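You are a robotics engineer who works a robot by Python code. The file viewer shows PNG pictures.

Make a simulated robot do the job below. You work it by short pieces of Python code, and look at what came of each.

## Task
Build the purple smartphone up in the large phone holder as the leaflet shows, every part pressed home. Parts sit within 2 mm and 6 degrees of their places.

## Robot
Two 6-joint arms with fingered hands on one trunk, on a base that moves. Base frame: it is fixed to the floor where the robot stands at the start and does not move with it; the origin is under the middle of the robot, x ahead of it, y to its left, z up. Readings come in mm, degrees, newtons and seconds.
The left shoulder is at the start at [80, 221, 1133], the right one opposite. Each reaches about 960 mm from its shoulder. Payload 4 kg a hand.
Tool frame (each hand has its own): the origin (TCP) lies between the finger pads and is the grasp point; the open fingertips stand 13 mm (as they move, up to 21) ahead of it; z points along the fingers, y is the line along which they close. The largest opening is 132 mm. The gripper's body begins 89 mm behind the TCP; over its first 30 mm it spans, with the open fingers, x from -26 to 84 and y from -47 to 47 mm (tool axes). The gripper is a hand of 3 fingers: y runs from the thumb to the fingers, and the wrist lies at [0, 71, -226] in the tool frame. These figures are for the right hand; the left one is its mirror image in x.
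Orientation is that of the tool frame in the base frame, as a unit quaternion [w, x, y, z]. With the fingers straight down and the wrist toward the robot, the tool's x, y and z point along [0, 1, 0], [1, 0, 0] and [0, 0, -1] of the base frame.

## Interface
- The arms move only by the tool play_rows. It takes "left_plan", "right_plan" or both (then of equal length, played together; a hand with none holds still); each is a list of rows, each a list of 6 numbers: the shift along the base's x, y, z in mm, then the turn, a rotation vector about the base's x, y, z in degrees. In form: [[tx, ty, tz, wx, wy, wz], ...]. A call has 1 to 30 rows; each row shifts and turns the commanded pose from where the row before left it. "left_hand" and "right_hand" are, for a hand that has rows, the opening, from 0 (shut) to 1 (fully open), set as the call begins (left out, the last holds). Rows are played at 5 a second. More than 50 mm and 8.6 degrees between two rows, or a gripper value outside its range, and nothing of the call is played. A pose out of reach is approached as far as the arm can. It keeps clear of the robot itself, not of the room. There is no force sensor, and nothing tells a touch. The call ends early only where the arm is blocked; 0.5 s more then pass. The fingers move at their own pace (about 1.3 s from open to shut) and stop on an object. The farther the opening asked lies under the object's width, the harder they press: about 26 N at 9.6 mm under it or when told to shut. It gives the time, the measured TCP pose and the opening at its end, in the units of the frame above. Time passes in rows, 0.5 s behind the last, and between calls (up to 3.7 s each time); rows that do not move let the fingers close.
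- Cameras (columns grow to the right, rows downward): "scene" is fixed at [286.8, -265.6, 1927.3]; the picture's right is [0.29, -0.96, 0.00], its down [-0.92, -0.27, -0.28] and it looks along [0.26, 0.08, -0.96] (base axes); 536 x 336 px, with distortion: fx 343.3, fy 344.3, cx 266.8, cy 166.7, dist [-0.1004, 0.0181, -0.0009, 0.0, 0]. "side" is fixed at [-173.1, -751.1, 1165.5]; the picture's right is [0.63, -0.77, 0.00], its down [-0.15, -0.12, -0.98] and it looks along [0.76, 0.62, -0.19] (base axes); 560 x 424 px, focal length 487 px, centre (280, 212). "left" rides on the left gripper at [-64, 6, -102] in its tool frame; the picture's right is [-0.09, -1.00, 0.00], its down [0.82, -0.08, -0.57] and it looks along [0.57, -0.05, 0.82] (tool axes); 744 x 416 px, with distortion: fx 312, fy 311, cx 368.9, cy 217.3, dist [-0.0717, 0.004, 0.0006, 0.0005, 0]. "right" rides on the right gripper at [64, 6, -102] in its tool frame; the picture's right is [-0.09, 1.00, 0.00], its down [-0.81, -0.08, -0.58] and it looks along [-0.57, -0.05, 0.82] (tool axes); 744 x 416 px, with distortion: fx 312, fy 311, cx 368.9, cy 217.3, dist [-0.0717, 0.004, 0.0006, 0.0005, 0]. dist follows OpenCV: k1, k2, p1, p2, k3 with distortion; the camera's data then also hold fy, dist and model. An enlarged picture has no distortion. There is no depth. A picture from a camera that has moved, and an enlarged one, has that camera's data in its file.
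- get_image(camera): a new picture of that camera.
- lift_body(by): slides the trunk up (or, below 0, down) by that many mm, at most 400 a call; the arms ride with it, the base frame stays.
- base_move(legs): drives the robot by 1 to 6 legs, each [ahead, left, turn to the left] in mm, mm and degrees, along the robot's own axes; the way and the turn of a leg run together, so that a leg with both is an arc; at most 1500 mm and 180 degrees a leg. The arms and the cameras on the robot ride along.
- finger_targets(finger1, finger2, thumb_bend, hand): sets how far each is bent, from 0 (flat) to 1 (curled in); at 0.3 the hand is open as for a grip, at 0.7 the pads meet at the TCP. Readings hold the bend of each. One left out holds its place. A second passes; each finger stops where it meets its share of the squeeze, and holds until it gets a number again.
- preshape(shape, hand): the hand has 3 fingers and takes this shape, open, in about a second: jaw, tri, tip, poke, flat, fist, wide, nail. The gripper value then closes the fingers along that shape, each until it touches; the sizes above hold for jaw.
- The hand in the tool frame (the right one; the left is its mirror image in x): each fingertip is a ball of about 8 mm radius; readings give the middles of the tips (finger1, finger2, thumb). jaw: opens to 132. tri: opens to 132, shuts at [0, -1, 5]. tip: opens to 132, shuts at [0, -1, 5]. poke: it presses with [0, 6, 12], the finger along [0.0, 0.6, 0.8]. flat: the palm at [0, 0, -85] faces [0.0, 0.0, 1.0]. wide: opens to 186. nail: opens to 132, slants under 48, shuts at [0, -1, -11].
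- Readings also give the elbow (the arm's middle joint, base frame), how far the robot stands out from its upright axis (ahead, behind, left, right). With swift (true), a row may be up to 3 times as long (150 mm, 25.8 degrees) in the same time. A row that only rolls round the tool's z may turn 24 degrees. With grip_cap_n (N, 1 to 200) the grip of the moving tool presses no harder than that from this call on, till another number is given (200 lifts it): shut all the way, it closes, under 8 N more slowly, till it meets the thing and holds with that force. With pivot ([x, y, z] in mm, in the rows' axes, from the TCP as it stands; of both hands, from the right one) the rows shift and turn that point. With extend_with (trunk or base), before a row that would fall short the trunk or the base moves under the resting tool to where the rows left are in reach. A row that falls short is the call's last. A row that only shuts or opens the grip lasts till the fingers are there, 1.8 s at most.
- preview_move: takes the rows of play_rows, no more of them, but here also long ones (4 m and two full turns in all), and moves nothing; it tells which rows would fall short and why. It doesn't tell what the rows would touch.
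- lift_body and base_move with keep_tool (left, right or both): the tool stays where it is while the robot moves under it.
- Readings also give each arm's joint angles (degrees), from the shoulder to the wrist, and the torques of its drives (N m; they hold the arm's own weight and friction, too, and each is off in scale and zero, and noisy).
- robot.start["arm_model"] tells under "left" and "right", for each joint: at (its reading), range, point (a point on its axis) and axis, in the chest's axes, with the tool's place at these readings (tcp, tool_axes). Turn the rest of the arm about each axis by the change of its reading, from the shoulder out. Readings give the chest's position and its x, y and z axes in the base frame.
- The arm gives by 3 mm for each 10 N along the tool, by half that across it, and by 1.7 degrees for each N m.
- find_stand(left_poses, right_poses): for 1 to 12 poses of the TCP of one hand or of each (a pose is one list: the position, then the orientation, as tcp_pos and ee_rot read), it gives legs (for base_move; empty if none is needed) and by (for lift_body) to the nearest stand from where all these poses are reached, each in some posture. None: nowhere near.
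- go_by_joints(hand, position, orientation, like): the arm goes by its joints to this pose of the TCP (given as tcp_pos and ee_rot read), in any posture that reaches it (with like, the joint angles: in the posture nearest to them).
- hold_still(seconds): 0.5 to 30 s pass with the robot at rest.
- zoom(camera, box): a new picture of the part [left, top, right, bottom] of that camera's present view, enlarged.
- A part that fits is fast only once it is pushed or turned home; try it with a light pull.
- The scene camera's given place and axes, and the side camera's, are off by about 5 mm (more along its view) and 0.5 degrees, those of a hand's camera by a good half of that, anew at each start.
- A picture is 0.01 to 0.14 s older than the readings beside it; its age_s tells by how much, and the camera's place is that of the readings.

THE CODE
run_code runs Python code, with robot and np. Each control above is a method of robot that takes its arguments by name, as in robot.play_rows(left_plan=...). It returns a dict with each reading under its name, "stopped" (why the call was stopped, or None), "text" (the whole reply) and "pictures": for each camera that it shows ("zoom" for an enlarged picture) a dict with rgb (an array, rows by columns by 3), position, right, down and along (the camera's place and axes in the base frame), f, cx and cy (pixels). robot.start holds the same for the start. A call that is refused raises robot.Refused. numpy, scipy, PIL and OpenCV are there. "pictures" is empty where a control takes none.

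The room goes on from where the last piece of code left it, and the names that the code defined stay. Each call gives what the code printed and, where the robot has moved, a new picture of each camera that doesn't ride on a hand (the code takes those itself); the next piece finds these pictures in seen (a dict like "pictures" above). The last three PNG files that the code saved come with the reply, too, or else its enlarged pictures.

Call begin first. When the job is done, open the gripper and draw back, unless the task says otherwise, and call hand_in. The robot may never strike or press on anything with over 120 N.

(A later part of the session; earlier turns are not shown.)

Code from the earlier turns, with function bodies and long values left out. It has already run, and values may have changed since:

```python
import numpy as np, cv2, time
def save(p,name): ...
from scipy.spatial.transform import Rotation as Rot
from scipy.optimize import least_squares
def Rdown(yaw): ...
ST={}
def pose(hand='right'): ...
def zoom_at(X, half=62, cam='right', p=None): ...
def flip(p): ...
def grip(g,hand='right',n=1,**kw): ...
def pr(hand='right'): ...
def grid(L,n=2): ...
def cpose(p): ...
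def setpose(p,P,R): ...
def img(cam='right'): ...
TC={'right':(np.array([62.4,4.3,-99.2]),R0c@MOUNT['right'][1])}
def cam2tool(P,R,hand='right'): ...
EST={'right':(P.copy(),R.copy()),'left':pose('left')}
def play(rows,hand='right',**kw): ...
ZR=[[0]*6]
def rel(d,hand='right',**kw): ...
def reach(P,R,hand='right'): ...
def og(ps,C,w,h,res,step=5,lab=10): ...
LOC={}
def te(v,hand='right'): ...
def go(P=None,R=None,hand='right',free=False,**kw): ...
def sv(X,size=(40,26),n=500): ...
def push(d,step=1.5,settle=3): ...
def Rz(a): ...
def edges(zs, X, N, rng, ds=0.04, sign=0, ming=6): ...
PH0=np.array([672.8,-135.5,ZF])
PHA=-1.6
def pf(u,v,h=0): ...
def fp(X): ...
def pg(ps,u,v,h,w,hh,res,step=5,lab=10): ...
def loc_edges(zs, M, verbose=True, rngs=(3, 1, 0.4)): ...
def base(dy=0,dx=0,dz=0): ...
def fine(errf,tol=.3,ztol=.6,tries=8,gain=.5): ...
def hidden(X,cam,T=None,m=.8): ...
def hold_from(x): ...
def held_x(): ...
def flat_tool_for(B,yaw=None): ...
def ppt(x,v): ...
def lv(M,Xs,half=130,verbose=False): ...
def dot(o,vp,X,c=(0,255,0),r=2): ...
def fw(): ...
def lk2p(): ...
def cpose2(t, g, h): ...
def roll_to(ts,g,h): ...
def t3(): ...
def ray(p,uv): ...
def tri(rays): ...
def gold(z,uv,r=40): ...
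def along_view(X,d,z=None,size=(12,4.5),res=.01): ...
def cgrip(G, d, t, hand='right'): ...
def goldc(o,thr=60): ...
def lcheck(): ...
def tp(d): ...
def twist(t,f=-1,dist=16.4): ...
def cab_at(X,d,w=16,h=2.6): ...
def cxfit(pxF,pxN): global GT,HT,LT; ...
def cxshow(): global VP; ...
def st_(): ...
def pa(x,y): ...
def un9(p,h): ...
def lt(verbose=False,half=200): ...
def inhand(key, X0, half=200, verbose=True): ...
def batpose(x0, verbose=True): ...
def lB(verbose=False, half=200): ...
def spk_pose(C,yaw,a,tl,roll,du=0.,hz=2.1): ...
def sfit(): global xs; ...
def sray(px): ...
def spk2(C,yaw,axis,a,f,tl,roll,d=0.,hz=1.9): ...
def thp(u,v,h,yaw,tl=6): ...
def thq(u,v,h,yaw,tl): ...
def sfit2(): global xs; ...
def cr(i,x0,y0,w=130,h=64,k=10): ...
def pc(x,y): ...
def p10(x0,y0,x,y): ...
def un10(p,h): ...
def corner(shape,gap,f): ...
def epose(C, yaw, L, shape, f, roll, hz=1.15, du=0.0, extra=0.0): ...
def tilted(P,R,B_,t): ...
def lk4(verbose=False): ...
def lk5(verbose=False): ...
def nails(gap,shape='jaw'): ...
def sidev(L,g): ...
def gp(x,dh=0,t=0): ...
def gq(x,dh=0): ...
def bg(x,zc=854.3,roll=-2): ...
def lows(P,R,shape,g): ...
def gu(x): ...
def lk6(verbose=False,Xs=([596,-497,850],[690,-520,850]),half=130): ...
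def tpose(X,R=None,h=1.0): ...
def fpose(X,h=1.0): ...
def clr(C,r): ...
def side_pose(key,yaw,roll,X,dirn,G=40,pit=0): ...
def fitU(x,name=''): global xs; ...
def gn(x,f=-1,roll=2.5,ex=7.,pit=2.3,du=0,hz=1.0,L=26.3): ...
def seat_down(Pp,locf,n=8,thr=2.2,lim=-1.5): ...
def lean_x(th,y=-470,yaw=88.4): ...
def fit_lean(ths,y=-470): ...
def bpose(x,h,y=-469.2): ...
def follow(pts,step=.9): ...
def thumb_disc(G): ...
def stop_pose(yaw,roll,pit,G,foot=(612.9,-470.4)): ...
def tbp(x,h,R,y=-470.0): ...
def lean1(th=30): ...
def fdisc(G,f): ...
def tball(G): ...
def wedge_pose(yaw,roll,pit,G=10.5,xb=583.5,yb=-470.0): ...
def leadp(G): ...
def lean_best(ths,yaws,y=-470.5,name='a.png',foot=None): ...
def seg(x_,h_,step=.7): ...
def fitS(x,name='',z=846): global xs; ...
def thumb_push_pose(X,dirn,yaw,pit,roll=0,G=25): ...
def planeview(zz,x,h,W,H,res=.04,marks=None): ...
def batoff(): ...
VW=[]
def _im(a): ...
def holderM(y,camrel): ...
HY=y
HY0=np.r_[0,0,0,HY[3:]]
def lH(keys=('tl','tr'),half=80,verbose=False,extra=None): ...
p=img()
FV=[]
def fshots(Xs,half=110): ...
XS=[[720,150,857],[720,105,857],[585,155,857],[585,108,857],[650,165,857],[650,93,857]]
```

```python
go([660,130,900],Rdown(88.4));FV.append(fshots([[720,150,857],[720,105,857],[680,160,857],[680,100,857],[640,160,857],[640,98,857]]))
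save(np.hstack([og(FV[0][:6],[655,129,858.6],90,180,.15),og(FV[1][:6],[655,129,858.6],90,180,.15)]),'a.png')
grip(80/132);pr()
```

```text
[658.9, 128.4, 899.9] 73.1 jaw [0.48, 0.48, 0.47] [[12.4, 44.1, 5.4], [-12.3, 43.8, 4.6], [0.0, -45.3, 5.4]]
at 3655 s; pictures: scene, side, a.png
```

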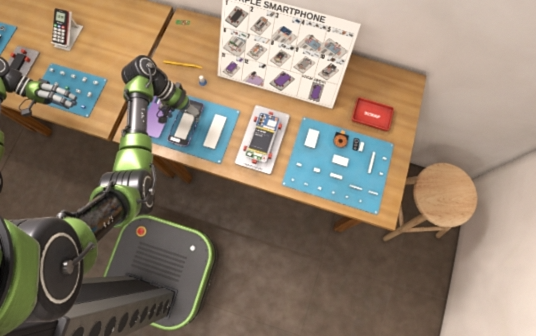

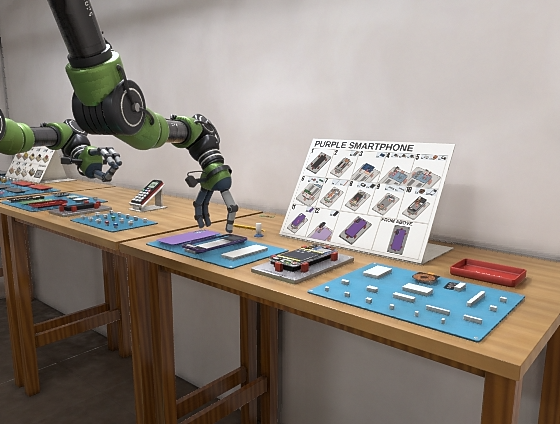

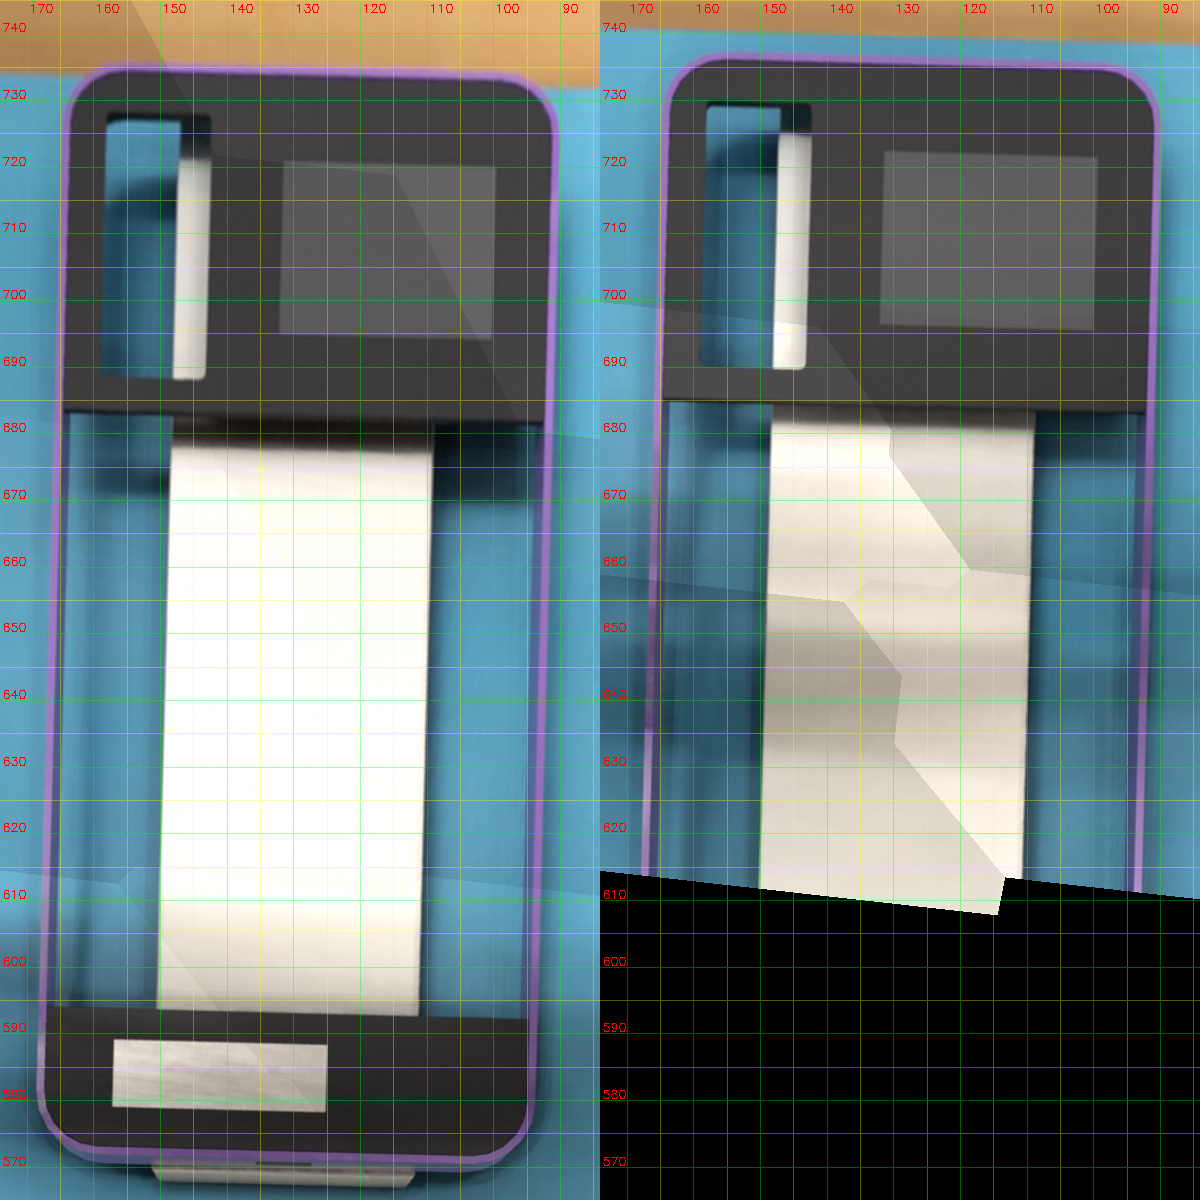

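```python
def segs(S,ds=1.5):
    out=[]
    for A,B,n in S:
        A=np.array(A,float);B=np.array(B,float);m=int(S_M.get('m',12))
        for t in np.linspace(0,1,m): out.append(np.r_[A*(1-t)+B*t,n,(B-A)/np.linalg.norm(B-A)])
    return np.array(out)
S_M={}
def rectS(u0,u1,v0,v1,z=0,ins=1.,sides='fnlr'):
    d={'f':([u1,v0+ins,z],[u1,v1-ins,z],[1,0,0]),'n':([u0,v0+ins,z],[u0,v1-ins,z],[-1,0,0]),'l':([u0+ins,v1,z],[u1-ins,v1,z],[0,1,0]),'r':([u0+ins,v0,z],[u1-ins,v0,z],[0,-1,0])}
    return [d[s] for s in sides]
def frameS(q):
    L,W,t,gu0,gu1,gv0,gv1,su0,su1,sv0,sv1,wu0,wv0,wv1,bp=q;S=[]
    for a,b in ((-70,-36),(-34,-2),(0,34),(36,70)): S+=rectS(a,b,-W/2,W/2,0,0,'lr')
    S+=rectS(-L/2,L/2,-W/2,W/2,0,11,'f')+rectS(-L/2+t,L/2-t,-W/2,W/2,0,11,'fn')+rectS(34,71,-W/2+t,W/2-t,0,0,'lr')
    S+=rectS(gu0,gu1,gv0,gv1)+rectS(su0,su1,sv0,sv1)+rectS(wu0,70,wv0,wv1,0,2,'nl')+rectS(-80,bp,-30,30,0,0,'f')
    return segs(S)
def genfit(zs,modelf,y0,prior,rngs=(1.,.6,.35),verbose=True):
    # modelf(y)-> world samples (point,normal,tangent)
    y0=np.array(y0,float);y=y0.copy();cam=np.array(zs[0]['position'])
    for rng in rngs:
        M=modelf(y);o_,_=edges(zs,M[:,:3],M[:,3:6],rng);ok=np.isfinite(o_)&~hidden(M[:,:3],cam,cam2tool(*cpose(zs[0])),m=1.5) if HID[0] else np.isfinite(o_)
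        E=M[ok,:3]+M[ok,3:6]*o_[ok,None];n=np.cross(E-cam,M[ok,6:]);n/=np.linalg.norm(n,axis=1)[:,None]
        s=least_squares(lambda v:np.r_[((modelf(v)[ok,:3]-E)*n).sum(1)/.08,(v-y0)/prior],y,loss='cauchy');y=s.x
    r=np.abs(s.fun[:ok.sum()])*.08
    if verbose: print('genfit',y.round(2),(int((r<.15).sum()),int(ok.sum()),len(M),round(float(np.median(r)),3)))
    return y
HID=[False]
def place9(M,x,y,z,yaw,pitch=0,roll=0):
    R=Rz(yaw)@Rot.from_rotvec([roll,pitch,0],degrees=True).as_matrix();return np.c_[M[:,:3]@R.T+[x,y,z],M[:,3:6]@R.T,M[:,6:]@R.T]
q0=np.array([164.4,74.4,1.2,41.3,67.4,-27.8,4.2,-74.4,-64.3,-4.3,27.7,34.9,15.3,31,-60])
y=genfit(FV[0][:6],lambda y:place9(frameS(y[3:]),y[0],y[1],858.6,y[2]),np.r_[653,129.2,-1.5,q0],np.r_[2,2,2,np.ones(15)],rngs=(.7,.5,.35))
M=place9(frameS(y[3:]),y[0],y[1],858.6,y[2]);L=[]
for z in FV[0][:6]:
    o=z['rgb'].copy();dot(o,z,M[:,:3],r=1);L.append(o[::-1,::-1])
save(grid(L,2),'a.png');FQ=y[3:].copy();XF=np.r_[y[:2],858.6,y[2],0,0]
```

```text
genfit [653.08 129.29  -1.5  163.96  74.85   1.25  41.79  67.71 -27.9    4.   -74.73 -64.61  -4.3   27.7   34.73  15.3   30.7  -59.93] (261, 262, 288, 0.016)
at 3655 s; pictures: a.png
```

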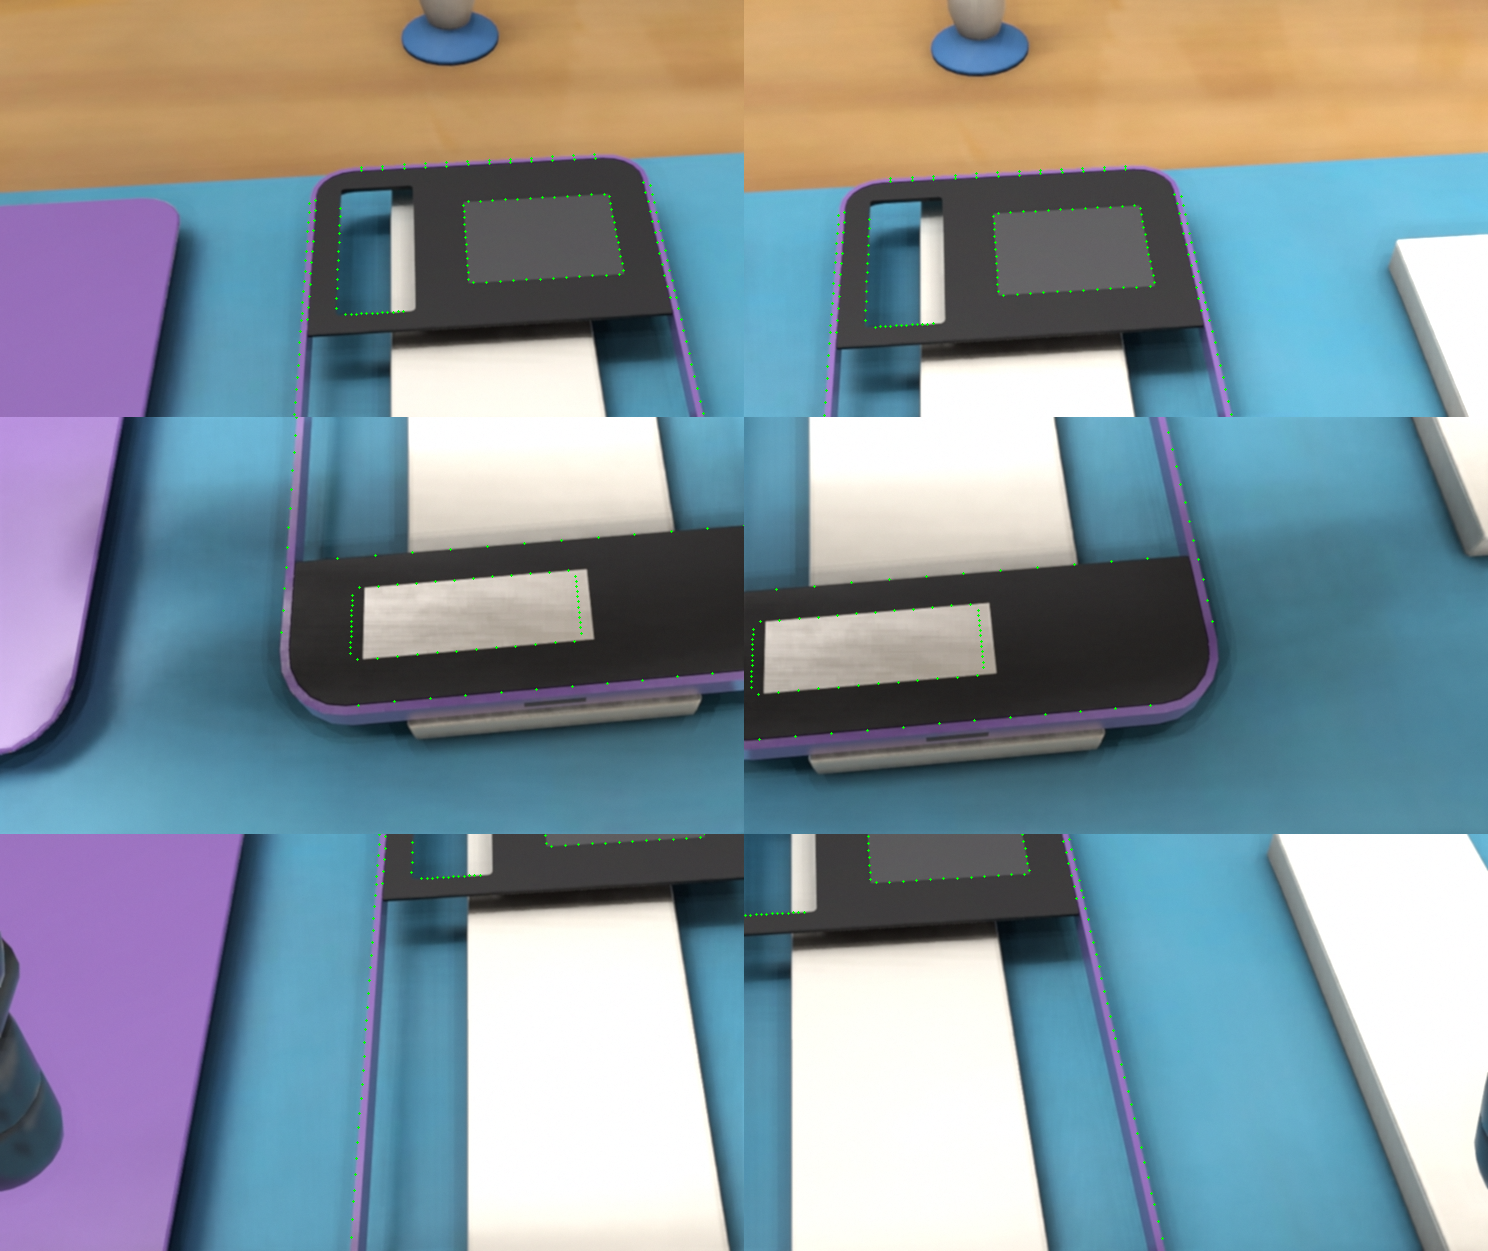

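```python
q0=FQ.copy();q0[9]-=1.6;q0[10]-=1.6
y=genfit(FV[0][:6],lambda y:place9(frameS(y[3:]),y[0],y[1],858.6,y[2]),np.r_[XF[:2],XF[3],q0],np.r_[2,2,2,np.ones(15)],rngs=(.6,.35));FQ=y[3:].copy();XF=np.r_[y[:2],858.6,y[2],0,0]
FM=frameS(FQ)
def lF(verbose=False,half=130,x=None):
    x=XF if x is None else x;M=place9(FM,*x)[:,:6];cam=te(TC['right'][0])
    Xs=[ppt(x,[55,0,0]),ppt(x,[-15,33,0]),ppt(x,[-15,-33,0])]
    return lv(M,Xs,half,verbose)
lF(True);print(EST['right'][0],pose()[0])
grip(.72);pr()
RG=Rdown(90+XF[3]);PG=ppt(XF,[5,0,0])+[0,0,2.3]+RG@[0,.6,0]
go(PG+[0,0,18],RG,step=10);lF(True);print(EST['right'][0]-PG,Rot.from_matrix(EST['right'][1]@RG.T).as_rotvec(degrees=True))
save(flip(LOC['p']),'a.png');save(sv(ppt(XF,[5,-37,0]),(70,50),700),'b.png')
```

```text
genfit [653.07 129.29  -1.5  163.95  74.84   1.24  41.79  67.7  -27.9    4.   -74.72 -64.61  -6.03  26.01  34.73  15.3   30.7  -59.93] (288, 288, 288, 0.013)
loc_edges [-3.53 -0.17  2.24  0.    0.01  0.05] (122, 288, 0.027)
[656.1  129.38 902.2 ] [658.9 128.4 899.9]
[658.9, 128.4, 899.9] 96.2 jaw [0.41, 0.42, 0.41] [[12.3, 55.4, 5.5], [-11.7, 56.2, 5.6], [0.2, -55.8, 4.9]]
off by [ 2.91  0.14 -3.  ] [-0.    0.   -0.22] [-21.7, 21.5, 0.0, 60.9, -36.6, -98.5, -67.0]
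loc_edges [ 1.75 -0.16 -2.06 -0.01  0.01  0.07] (182, 288, 0.024)
[ 1.73 -0.1  15.93] [ 0.11  0.03 -0.11]
at 3657 s; pictures: scene, side, a.png, b.png
```

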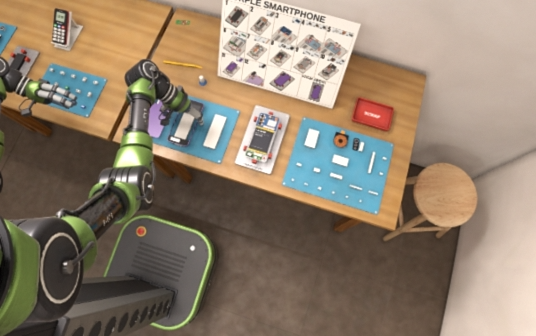

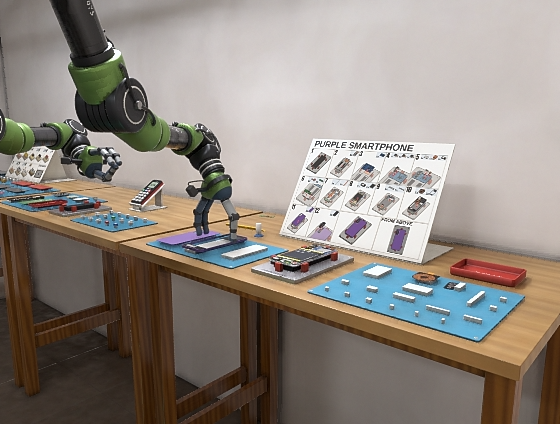

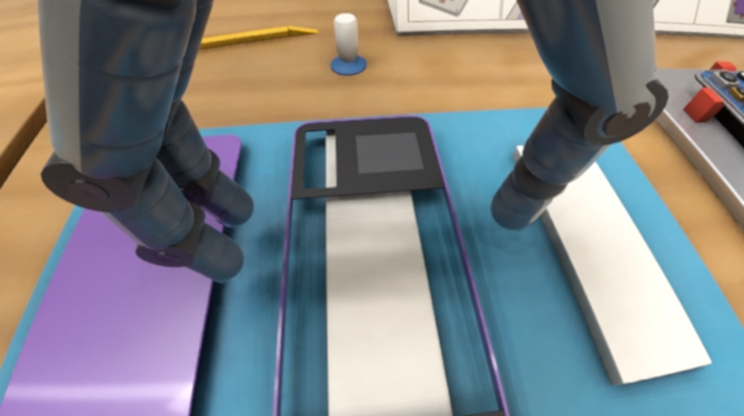

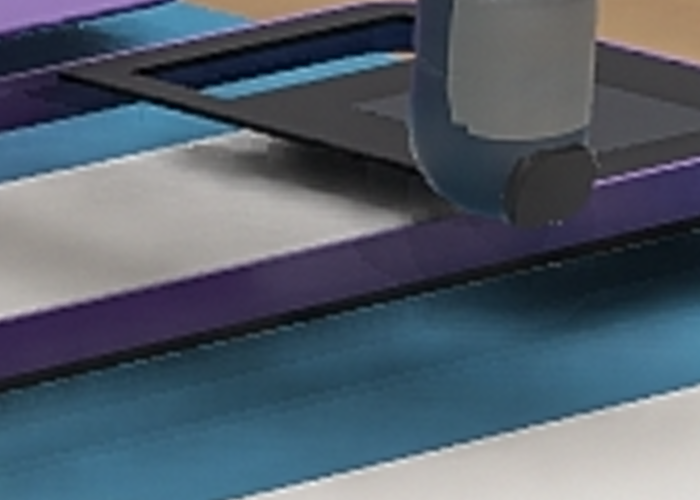

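```python
iso=np.zeros(len(FM),bool);iso[13*12:]=True
def lF(verbose=False,half=130,x=None):
    x=XF if x is None else x;M=place9(FM,*x)[:,:6]
    p=img();P0,R0=cpose(p);t,Rt=TC['right'];Pe=EST['right'][0]+(R0@Rt.T)@t
    zs=[setpose(zoom_at(X,half=half,p=p),Pe,R0) for X in (ppt(x,[55,0,0]),ppt(x,[-15,33,0]),ppt(x,[-15,-33,0]))]
    vis=~hidden(M[:,:3],Pe,m=1.5)
    P,R=loc_edges(zs,M[iso&vis],False,rngs=(2.5,1));zs=[setpose(z,P,R0) for z in zs]
    P,R=loc_edges(zs,M[vis],verbose,rngs=(.5,.4,.3));LOC.update(cam=(P,R),p=p,z=[setpose(z,P,R) for z in zs]);EST['right']=cam2tool(P,R);return EST['right']
def showM(M,name='a.png',n=2):
    L=[]
    for z in LOC['z']:
        o=z['rgb'].copy();dot(o,z,M[:,:3],r=1);L.append(o[::-1,::-1])
    while len(L)%n: L.append(L[0]*0)
    save(grid(L,n),name)
lF(True);print(EST['right'][0]-PG,pose()[0]-PG,Rot.from_matrix(EST['right'][1]@RG.T).as_rotvec(degrees=True))
showM(place9(FM,*XF))
```

```text
loc_edges [ 0.09 -0.11 -0.1  -0.    0.01  0.06] (191, 288, 0.029)
[ 1.76 -0.09 15.91] [ 2.91  0.14 15.  ] [ 0.11  0.03 -0.12]
at 3657 s; pictures: a.png
```

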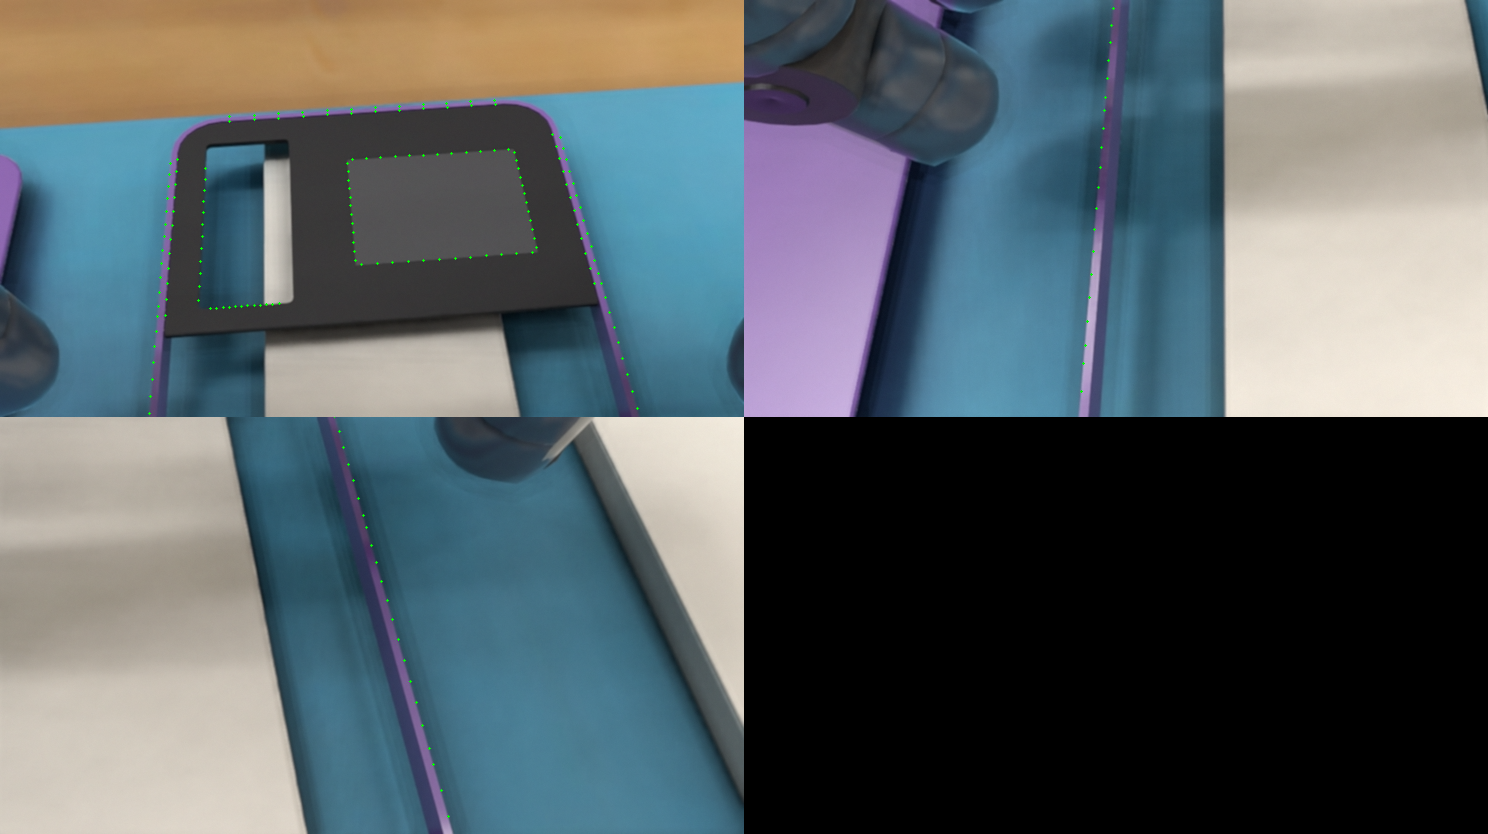

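```python
grip(.645);pr()
go(PG+[0,0,7],RG,step=4);lF();print(EST['right'][0]-PG)
go(PG+[0,0,1.0],RG,step=2);lF();print(EST['right'][0]-PG)
def eF(): lF();return PG-EST['right'][0]
fine(eF,tol=.4,ztol=.4,tries=5);pr()
print([ (te(t)-XF[:3]).round(1) for t in ST['right_fingertips']])
save(flip(LOC['p']),'a.png');save(sv(ppt(XF,[5,-37,0]),(70,40),900),'b.png')
```

```text
[660.9, 129.9, 875.9] 84.2 jaw [0.44, 0.44, 0.45] [[12.1, 49.4, 4.7], [-12.1, 50.0, 5.2], [0.1, -51.3, 3.1]]
[-0.05  0.44  6.86]
[-0.83 -0.15  1.3 ]
  e [ 0.82  0.14 -1.3 ];  e [ 0.46  0.59 -0.07];  e [ 0.41  0.12 -0.38];  e [ 0.41  0.13 -0.32];  e [ 0.4   0.15 -0.31];
[659.0, 129.0, 861.1] 84.1 jaw [0.44, 0.44, 0.45] [[12.1, 49.4, 4.7], [-11.4, 49.6, 5.1], [0.1, -51.3, 3.1]]
[array([-6.1, 50. , -2.5]), array([17.4, 49.5, -2.8]), array([  3.1, -51. ,  -0.1])]
at 3664 s; pictures: scene, side, a.png, b.png
```

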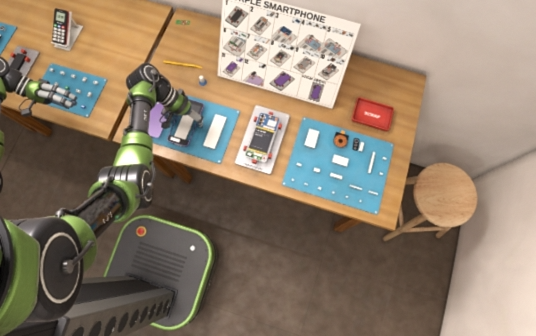

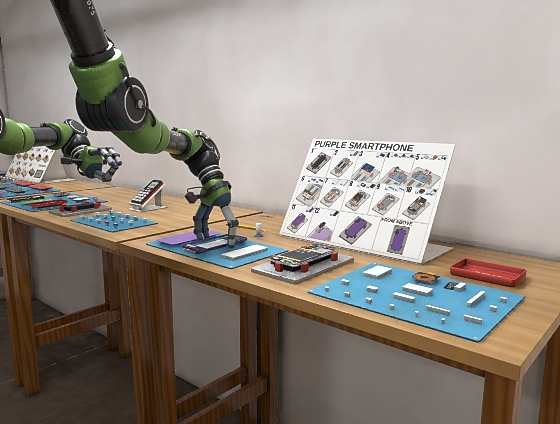

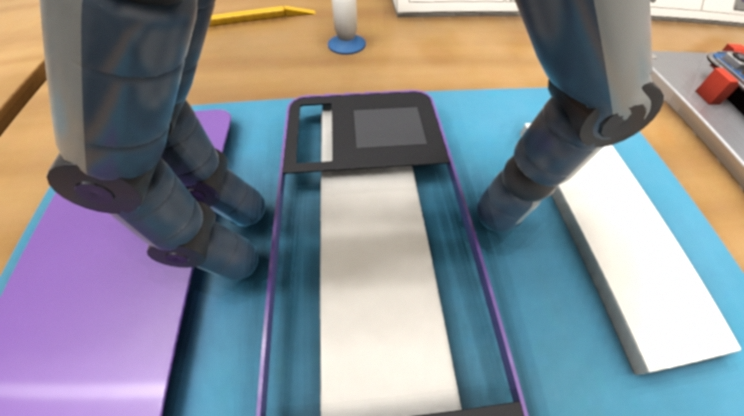

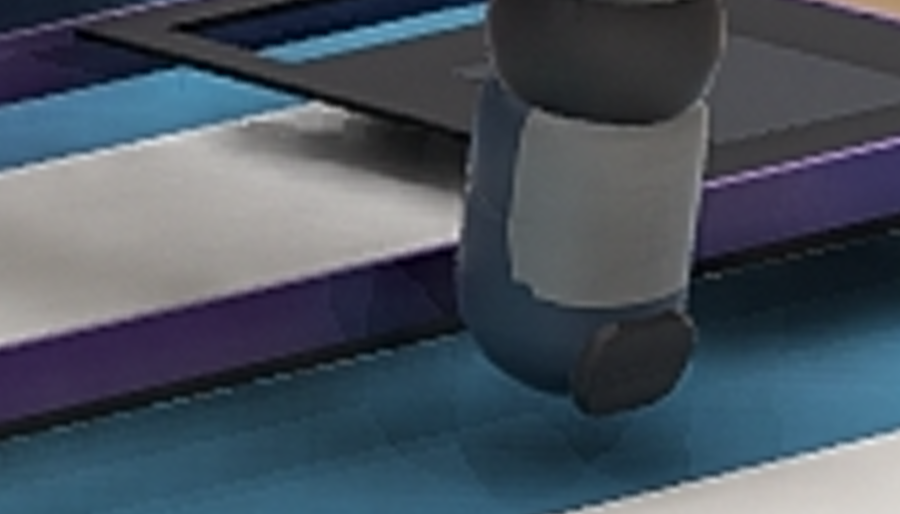

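```python
push([0,0,-.7],step=.7)
grip(0,grip_cap_n=8);play(ZR*3);pr()
def fitF(x0,verbose=True,half=130):
    # pose of the frame seen from the camera as now estimated
    p=img();P0,R0=cpose(p);t,Rt=TC['right'];EST['right']=(EST['right'][0],R0@Rt.T);Pe=te(t)
    zs=[setpose(zoom_at(X,half=half,p=setpose(p,Pe,R0)),Pe,R0) for X in (ppt(x0,[55,0,0]),ppt(x0,[-25,33,0]),ppt(x0,[-25,-33,0]))]
    vis=~hidden(place9(FM,*x0)[:,:3],Pe,m=1.5)
    x=genfit(zs,lambda y:place9(FM[iso&vis],*y),x0,[2,2,2,1.5,1,1],rngs=(2.5,1),verbose=False)
    x=genfit(zs,lambda y:place9(FM[vis],*y),x,[2,2,2,1.5,2,2],rngs=(.6,.4,.3),verbose=verbose);LOC.update(p=p,z=zs,cam=(Pe,R0));return x
x=fitF(XF);print(x-XF);hold_from(x)
save(flip(LOC['p']),'a.png');save(sv(ppt(XF,[5,-37,0]),(70,40),900),'b.png')
```

```text
[660.3, 129.4, 860.7] 70.2 jaw [0.48, 0.48, 0.49] [[12.0, 43.7, 4.2], [-12.2, 43.7, 4.9], [0.0, -42.4, 4.1]]
genfit [652.15 130.69 858.91  -1.51  -0.06  -0.18] (187, 187, 282, 0.016)
[-0.93  1.4   0.31 -0.01 -0.06 -0.18]
in tool [5.57 0.93 1.6 ]
at 3667 s; pictures: scene, side, a.png, b.png
```

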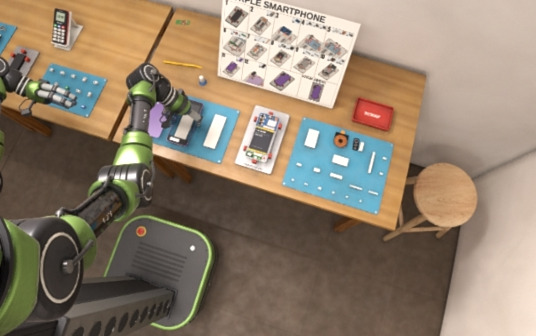

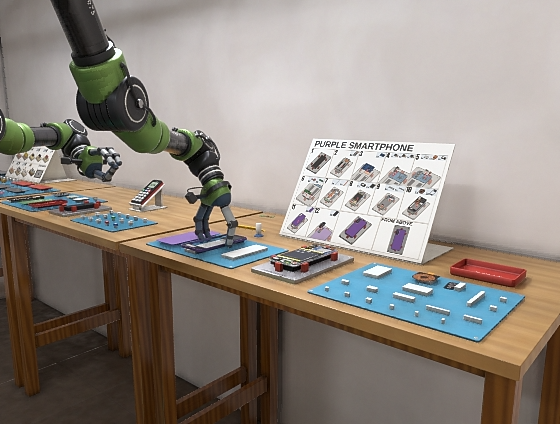

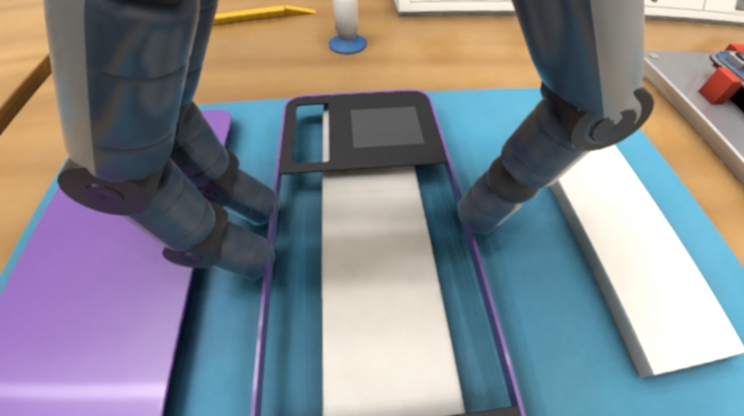

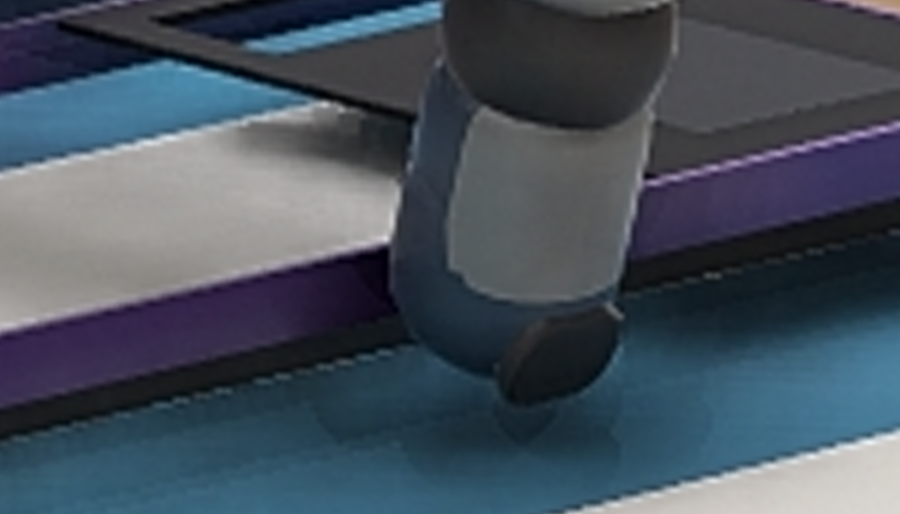

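```python
push([0,0,12],step=2);pr()
x=fitF(held_x());hold_from(x);print(x)
save(flip(LOC['p']),'a.png');save(sv(ppt(x,[0,-37,-3]),(150,50),1200),'b.png')
```

```text
[661.4, 130.9, 871.8] 70.2 jaw [0.48, 0.48, 0.49] [[12.0, 43.7, 4.2], [-12.2, 43.7, 4.9], [0.0, -42.4, 4.1]]
genfit [652.16 130.7  870.9   -1.51  -0.13  -0.22] (184, 184, 280, 0.022)
in tool [5.56 0.94 1.6 ]
[652.16 130.7  870.9   -1.51  -0.13  -0.22]
at 3669 s; pictures: scene, side, a.png, b.png
```

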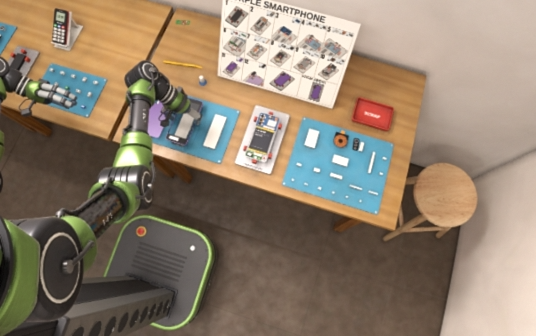

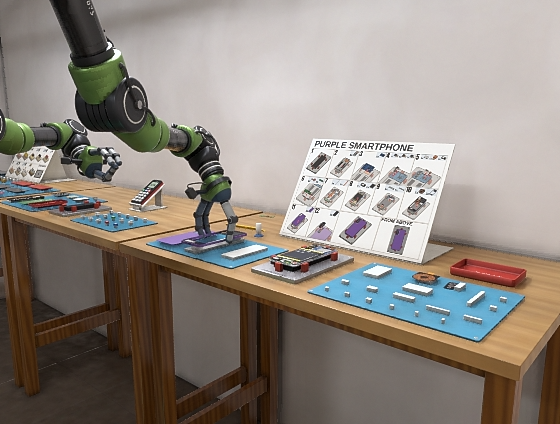

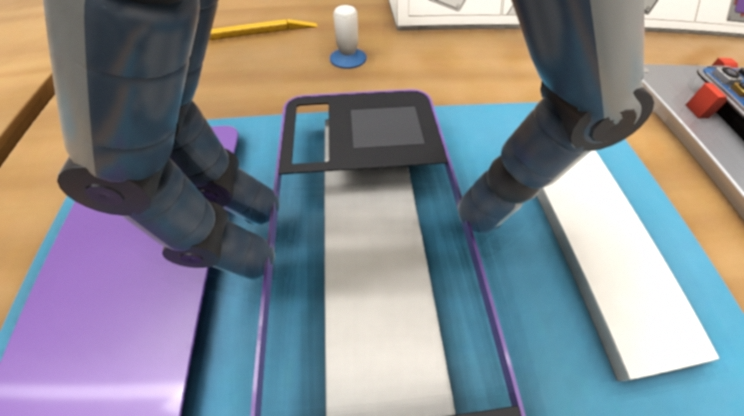

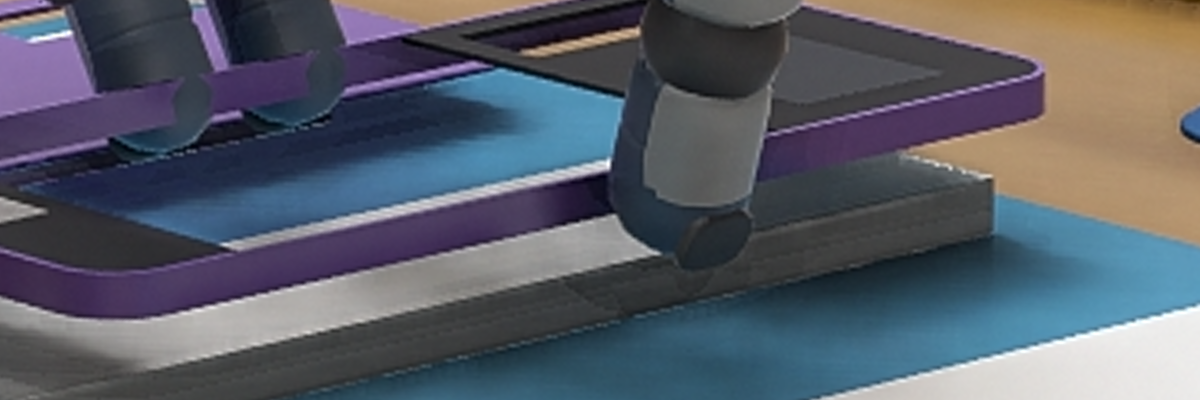

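```python
rel([0,0,35],step=8)
P,R=flat_tool_for(pf(0,0,6.4+32));print(P,reach(P,R)[0])
go(P,R,step=20);pr()
lH(verbose=True);x=fitF(held_x());hold_from(x);print(fp(x[:3]),x[3]-PHA,x[4:])
save(flip(LOC['p']),'a.png');save(sv(pf(0,-37,15),(170,70),1300),'b.png')
```

```text
[ 678.33 -136.61  906.2 ] 30.971331597511977
off by [ 3.97  0.01 -0.8 ] [-0.03  0.1   0.12] [8.8, 18.9, 0.0, 69.7, -40.1, -84.0, -94.6]
[682.3, -136.6, 905.4] 70.2 jaw [0.48, 0.48, 0.49] [[12.0, 43.7, 4.2], [-12.2, 43.7, 4.9], [0.0, -42.4, 4.1]]
loc_edges [ 3.14 -0.35 -2.   -0.03 -0.01  0.03] (52, 74, 0.027)
genfit [ 677.26 -135.88  902.24   -1.51   -0.08    0.  ] (180, 180, 280, 0.027)
in tool [5.45 0.94 1.73]
[ 4.46 -0.26 36.04] 0.09220027529567543 [-0.08  0.  ]
at 3675 s; pictures: scene, side, a.png, b.png
```

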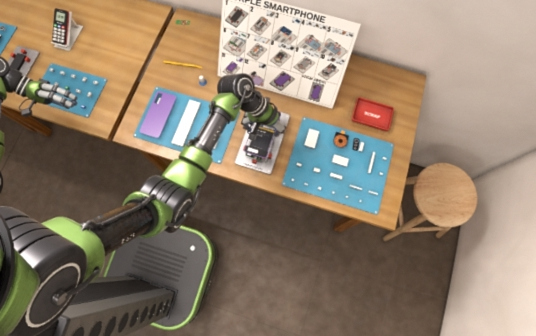

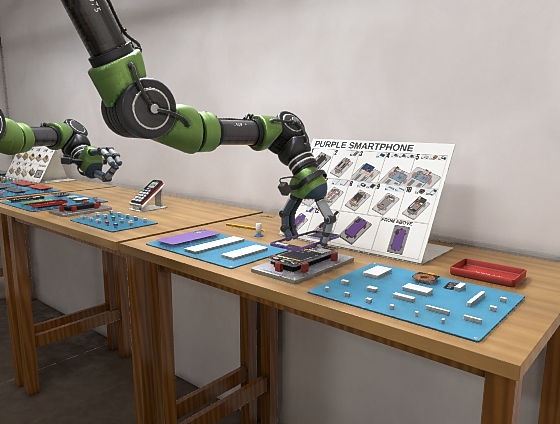

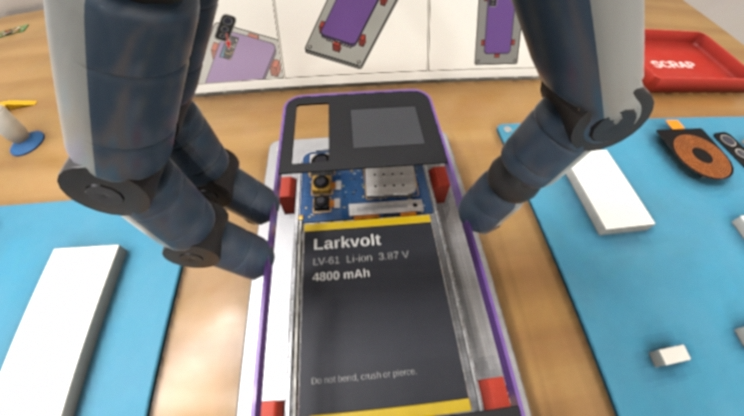

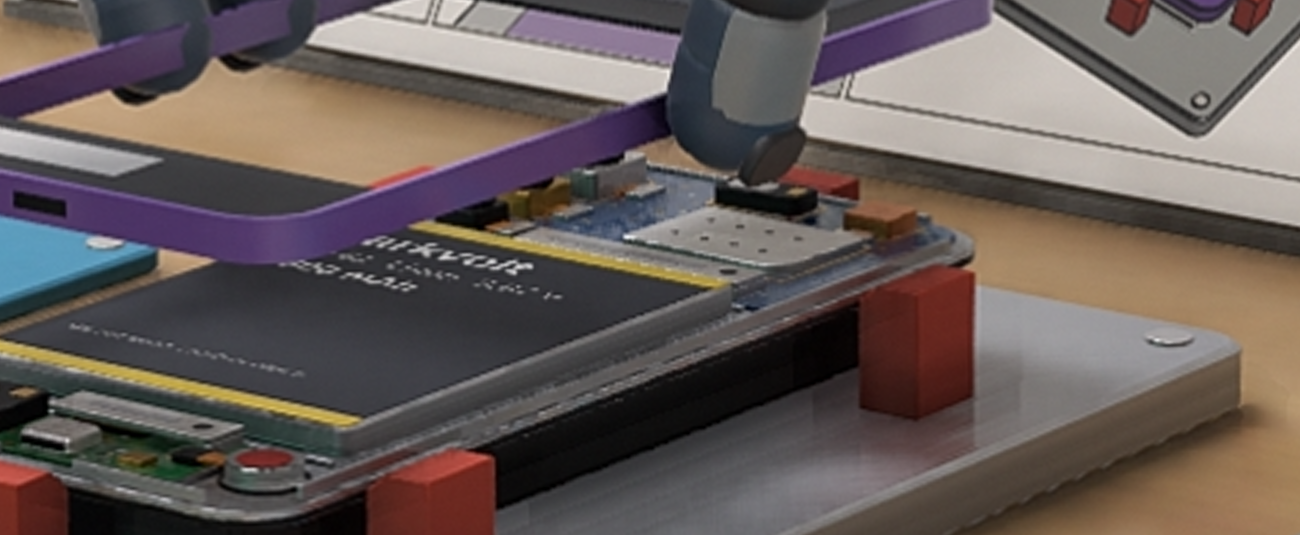

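```python
HC=pf(HY[0],HY[1],0);HQ=Rz(-HY[2])
def B2H(P,R): return PH0+HQ@(np.array(P)-HC),HQ@R
def lBH(verbose=False):
    lB(verbose);EST['right']=B2H(*EST['right']);LOC['cam']=B2H(*LOC['cam']);return EST['right']
VH=[{k:setpose(z,*B2H(*cpose(z))) for k,z in v.items()} for v in VW]
L=[pg([VH[0]['tl']],55,36,1.0,12,14,.03,1,2),pg([VH[0]['tr']],55,-36,1.0,12,14,.03,1,2),pg([VH[2]['bl']],-52,36,1.0,12,14,.03,1,2),pg([VH[2]['br']],-52,-36,1.0,12,14,.03,1,2)]
save(grid(L,2),'a.png')
save(np.vstack([pg([VH[0]['t']],81,0,1.0,40,10,.03,1,2),pg([VH[2]['b']],-81,0,1.0,40,10,.03,1,2)]),'b.png')
print([fp(v['tl']['position']).round(1) for v in VH])
a=EST['right'][0].copy();lBH(True);print(EST['right'][0]-a)
```

```text
[array([-21.2,   4.6, 128.3]), array([-73.4,   4. , 128.6]), array([-127.4,    3.8,  129.4])]
loc n 38 [-0.54  0.68  1.43  0.03 -0.01 -0.27] res 0.009
[-1.2   0.57  1.44]
at 3675 s; pictures: a.png, b.png
```

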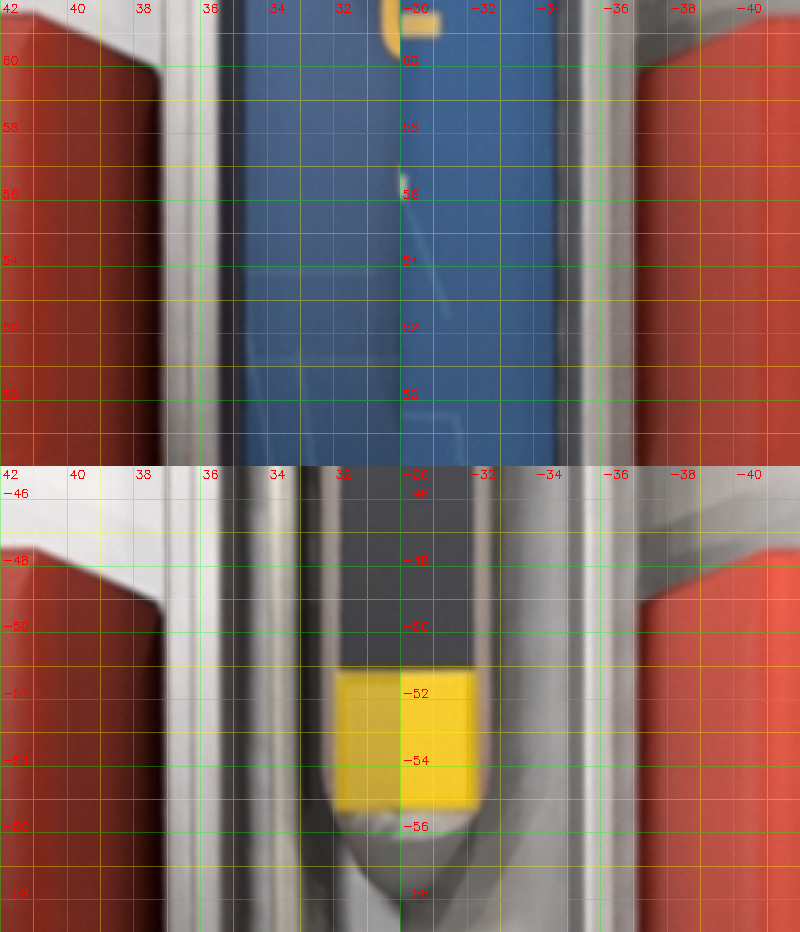

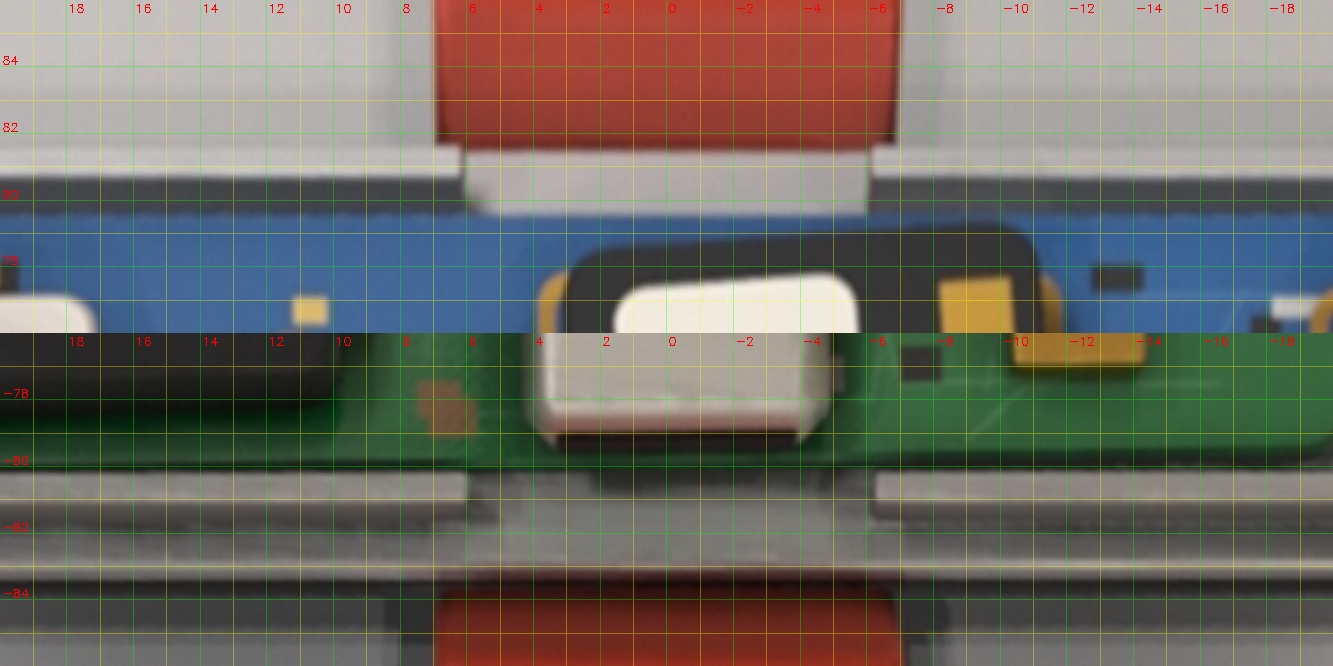

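```python
FM[:,:3]*=1.004
x=fitF(held_x());hold_from(x)
def frep():
    x=held_x();print('frame uvh',(fp(x[:3])-[0,0,6.4]).round(2),'yaw',round(x[3]-PHA,2),x[4:].round(2));return x
frep()
P,R=flat_tool_for(pf(0,0,6.4+18));go(P,R,step=5);lBH();frep()
P,R=flat_tool_for(pf(0,0,6.4+8));go(P,R,step=3);lBH(True);frep()
x=fitF(held_x());hold_from(x);frep()
a=EST['right'][0].copy();lH(verbose=True);print(EST['right'][0]-a);M=holderM(HY0,fp(LOC['cam'][0]))[0];showM(M)
save(sv(pf(0,-37,5),(170,60),1300),'b.png');save(flip(LOC['p']),'c.png')
```

```text
genfit [ 676.28 -135.34  903.27   -1.51   -0.08    0.02] (180, 180, 280, 0.027)
in tool [5.23 0.92 2.13]
frame uvh [ 3.47  0.26 30.67] yaw 0.09 [-0.08  0.02]
frame uvh [ 0.09  0.76 18.78] yaw 0.09 [-0.15  0.03]
loc n 38 [ 0.42  0.8  -0.42  0.06  0.   -0.18] res 0.008
frame uvh [-0.27  0.81  7.56] yaw 0.09 [-0.05 -0.01]
genfit [ 672.55 -134.68  880.23   -1.6    -0.01   -0.02] (178, 182, 279, 0.032)
in tool [5.24 0.91 2.07]
frame uvh [-0.27  0.81  7.63] yaw -0.0 [-0.01 -0.02]
loc_edges [ 0.12  0.14 -0.04 -0.03  0.    0.03] (74, 95, 0.017)
[ 0.12  0.12 -0.04]
at 3678 s; pictures: scene, side, a.png, b.png, c.png
```

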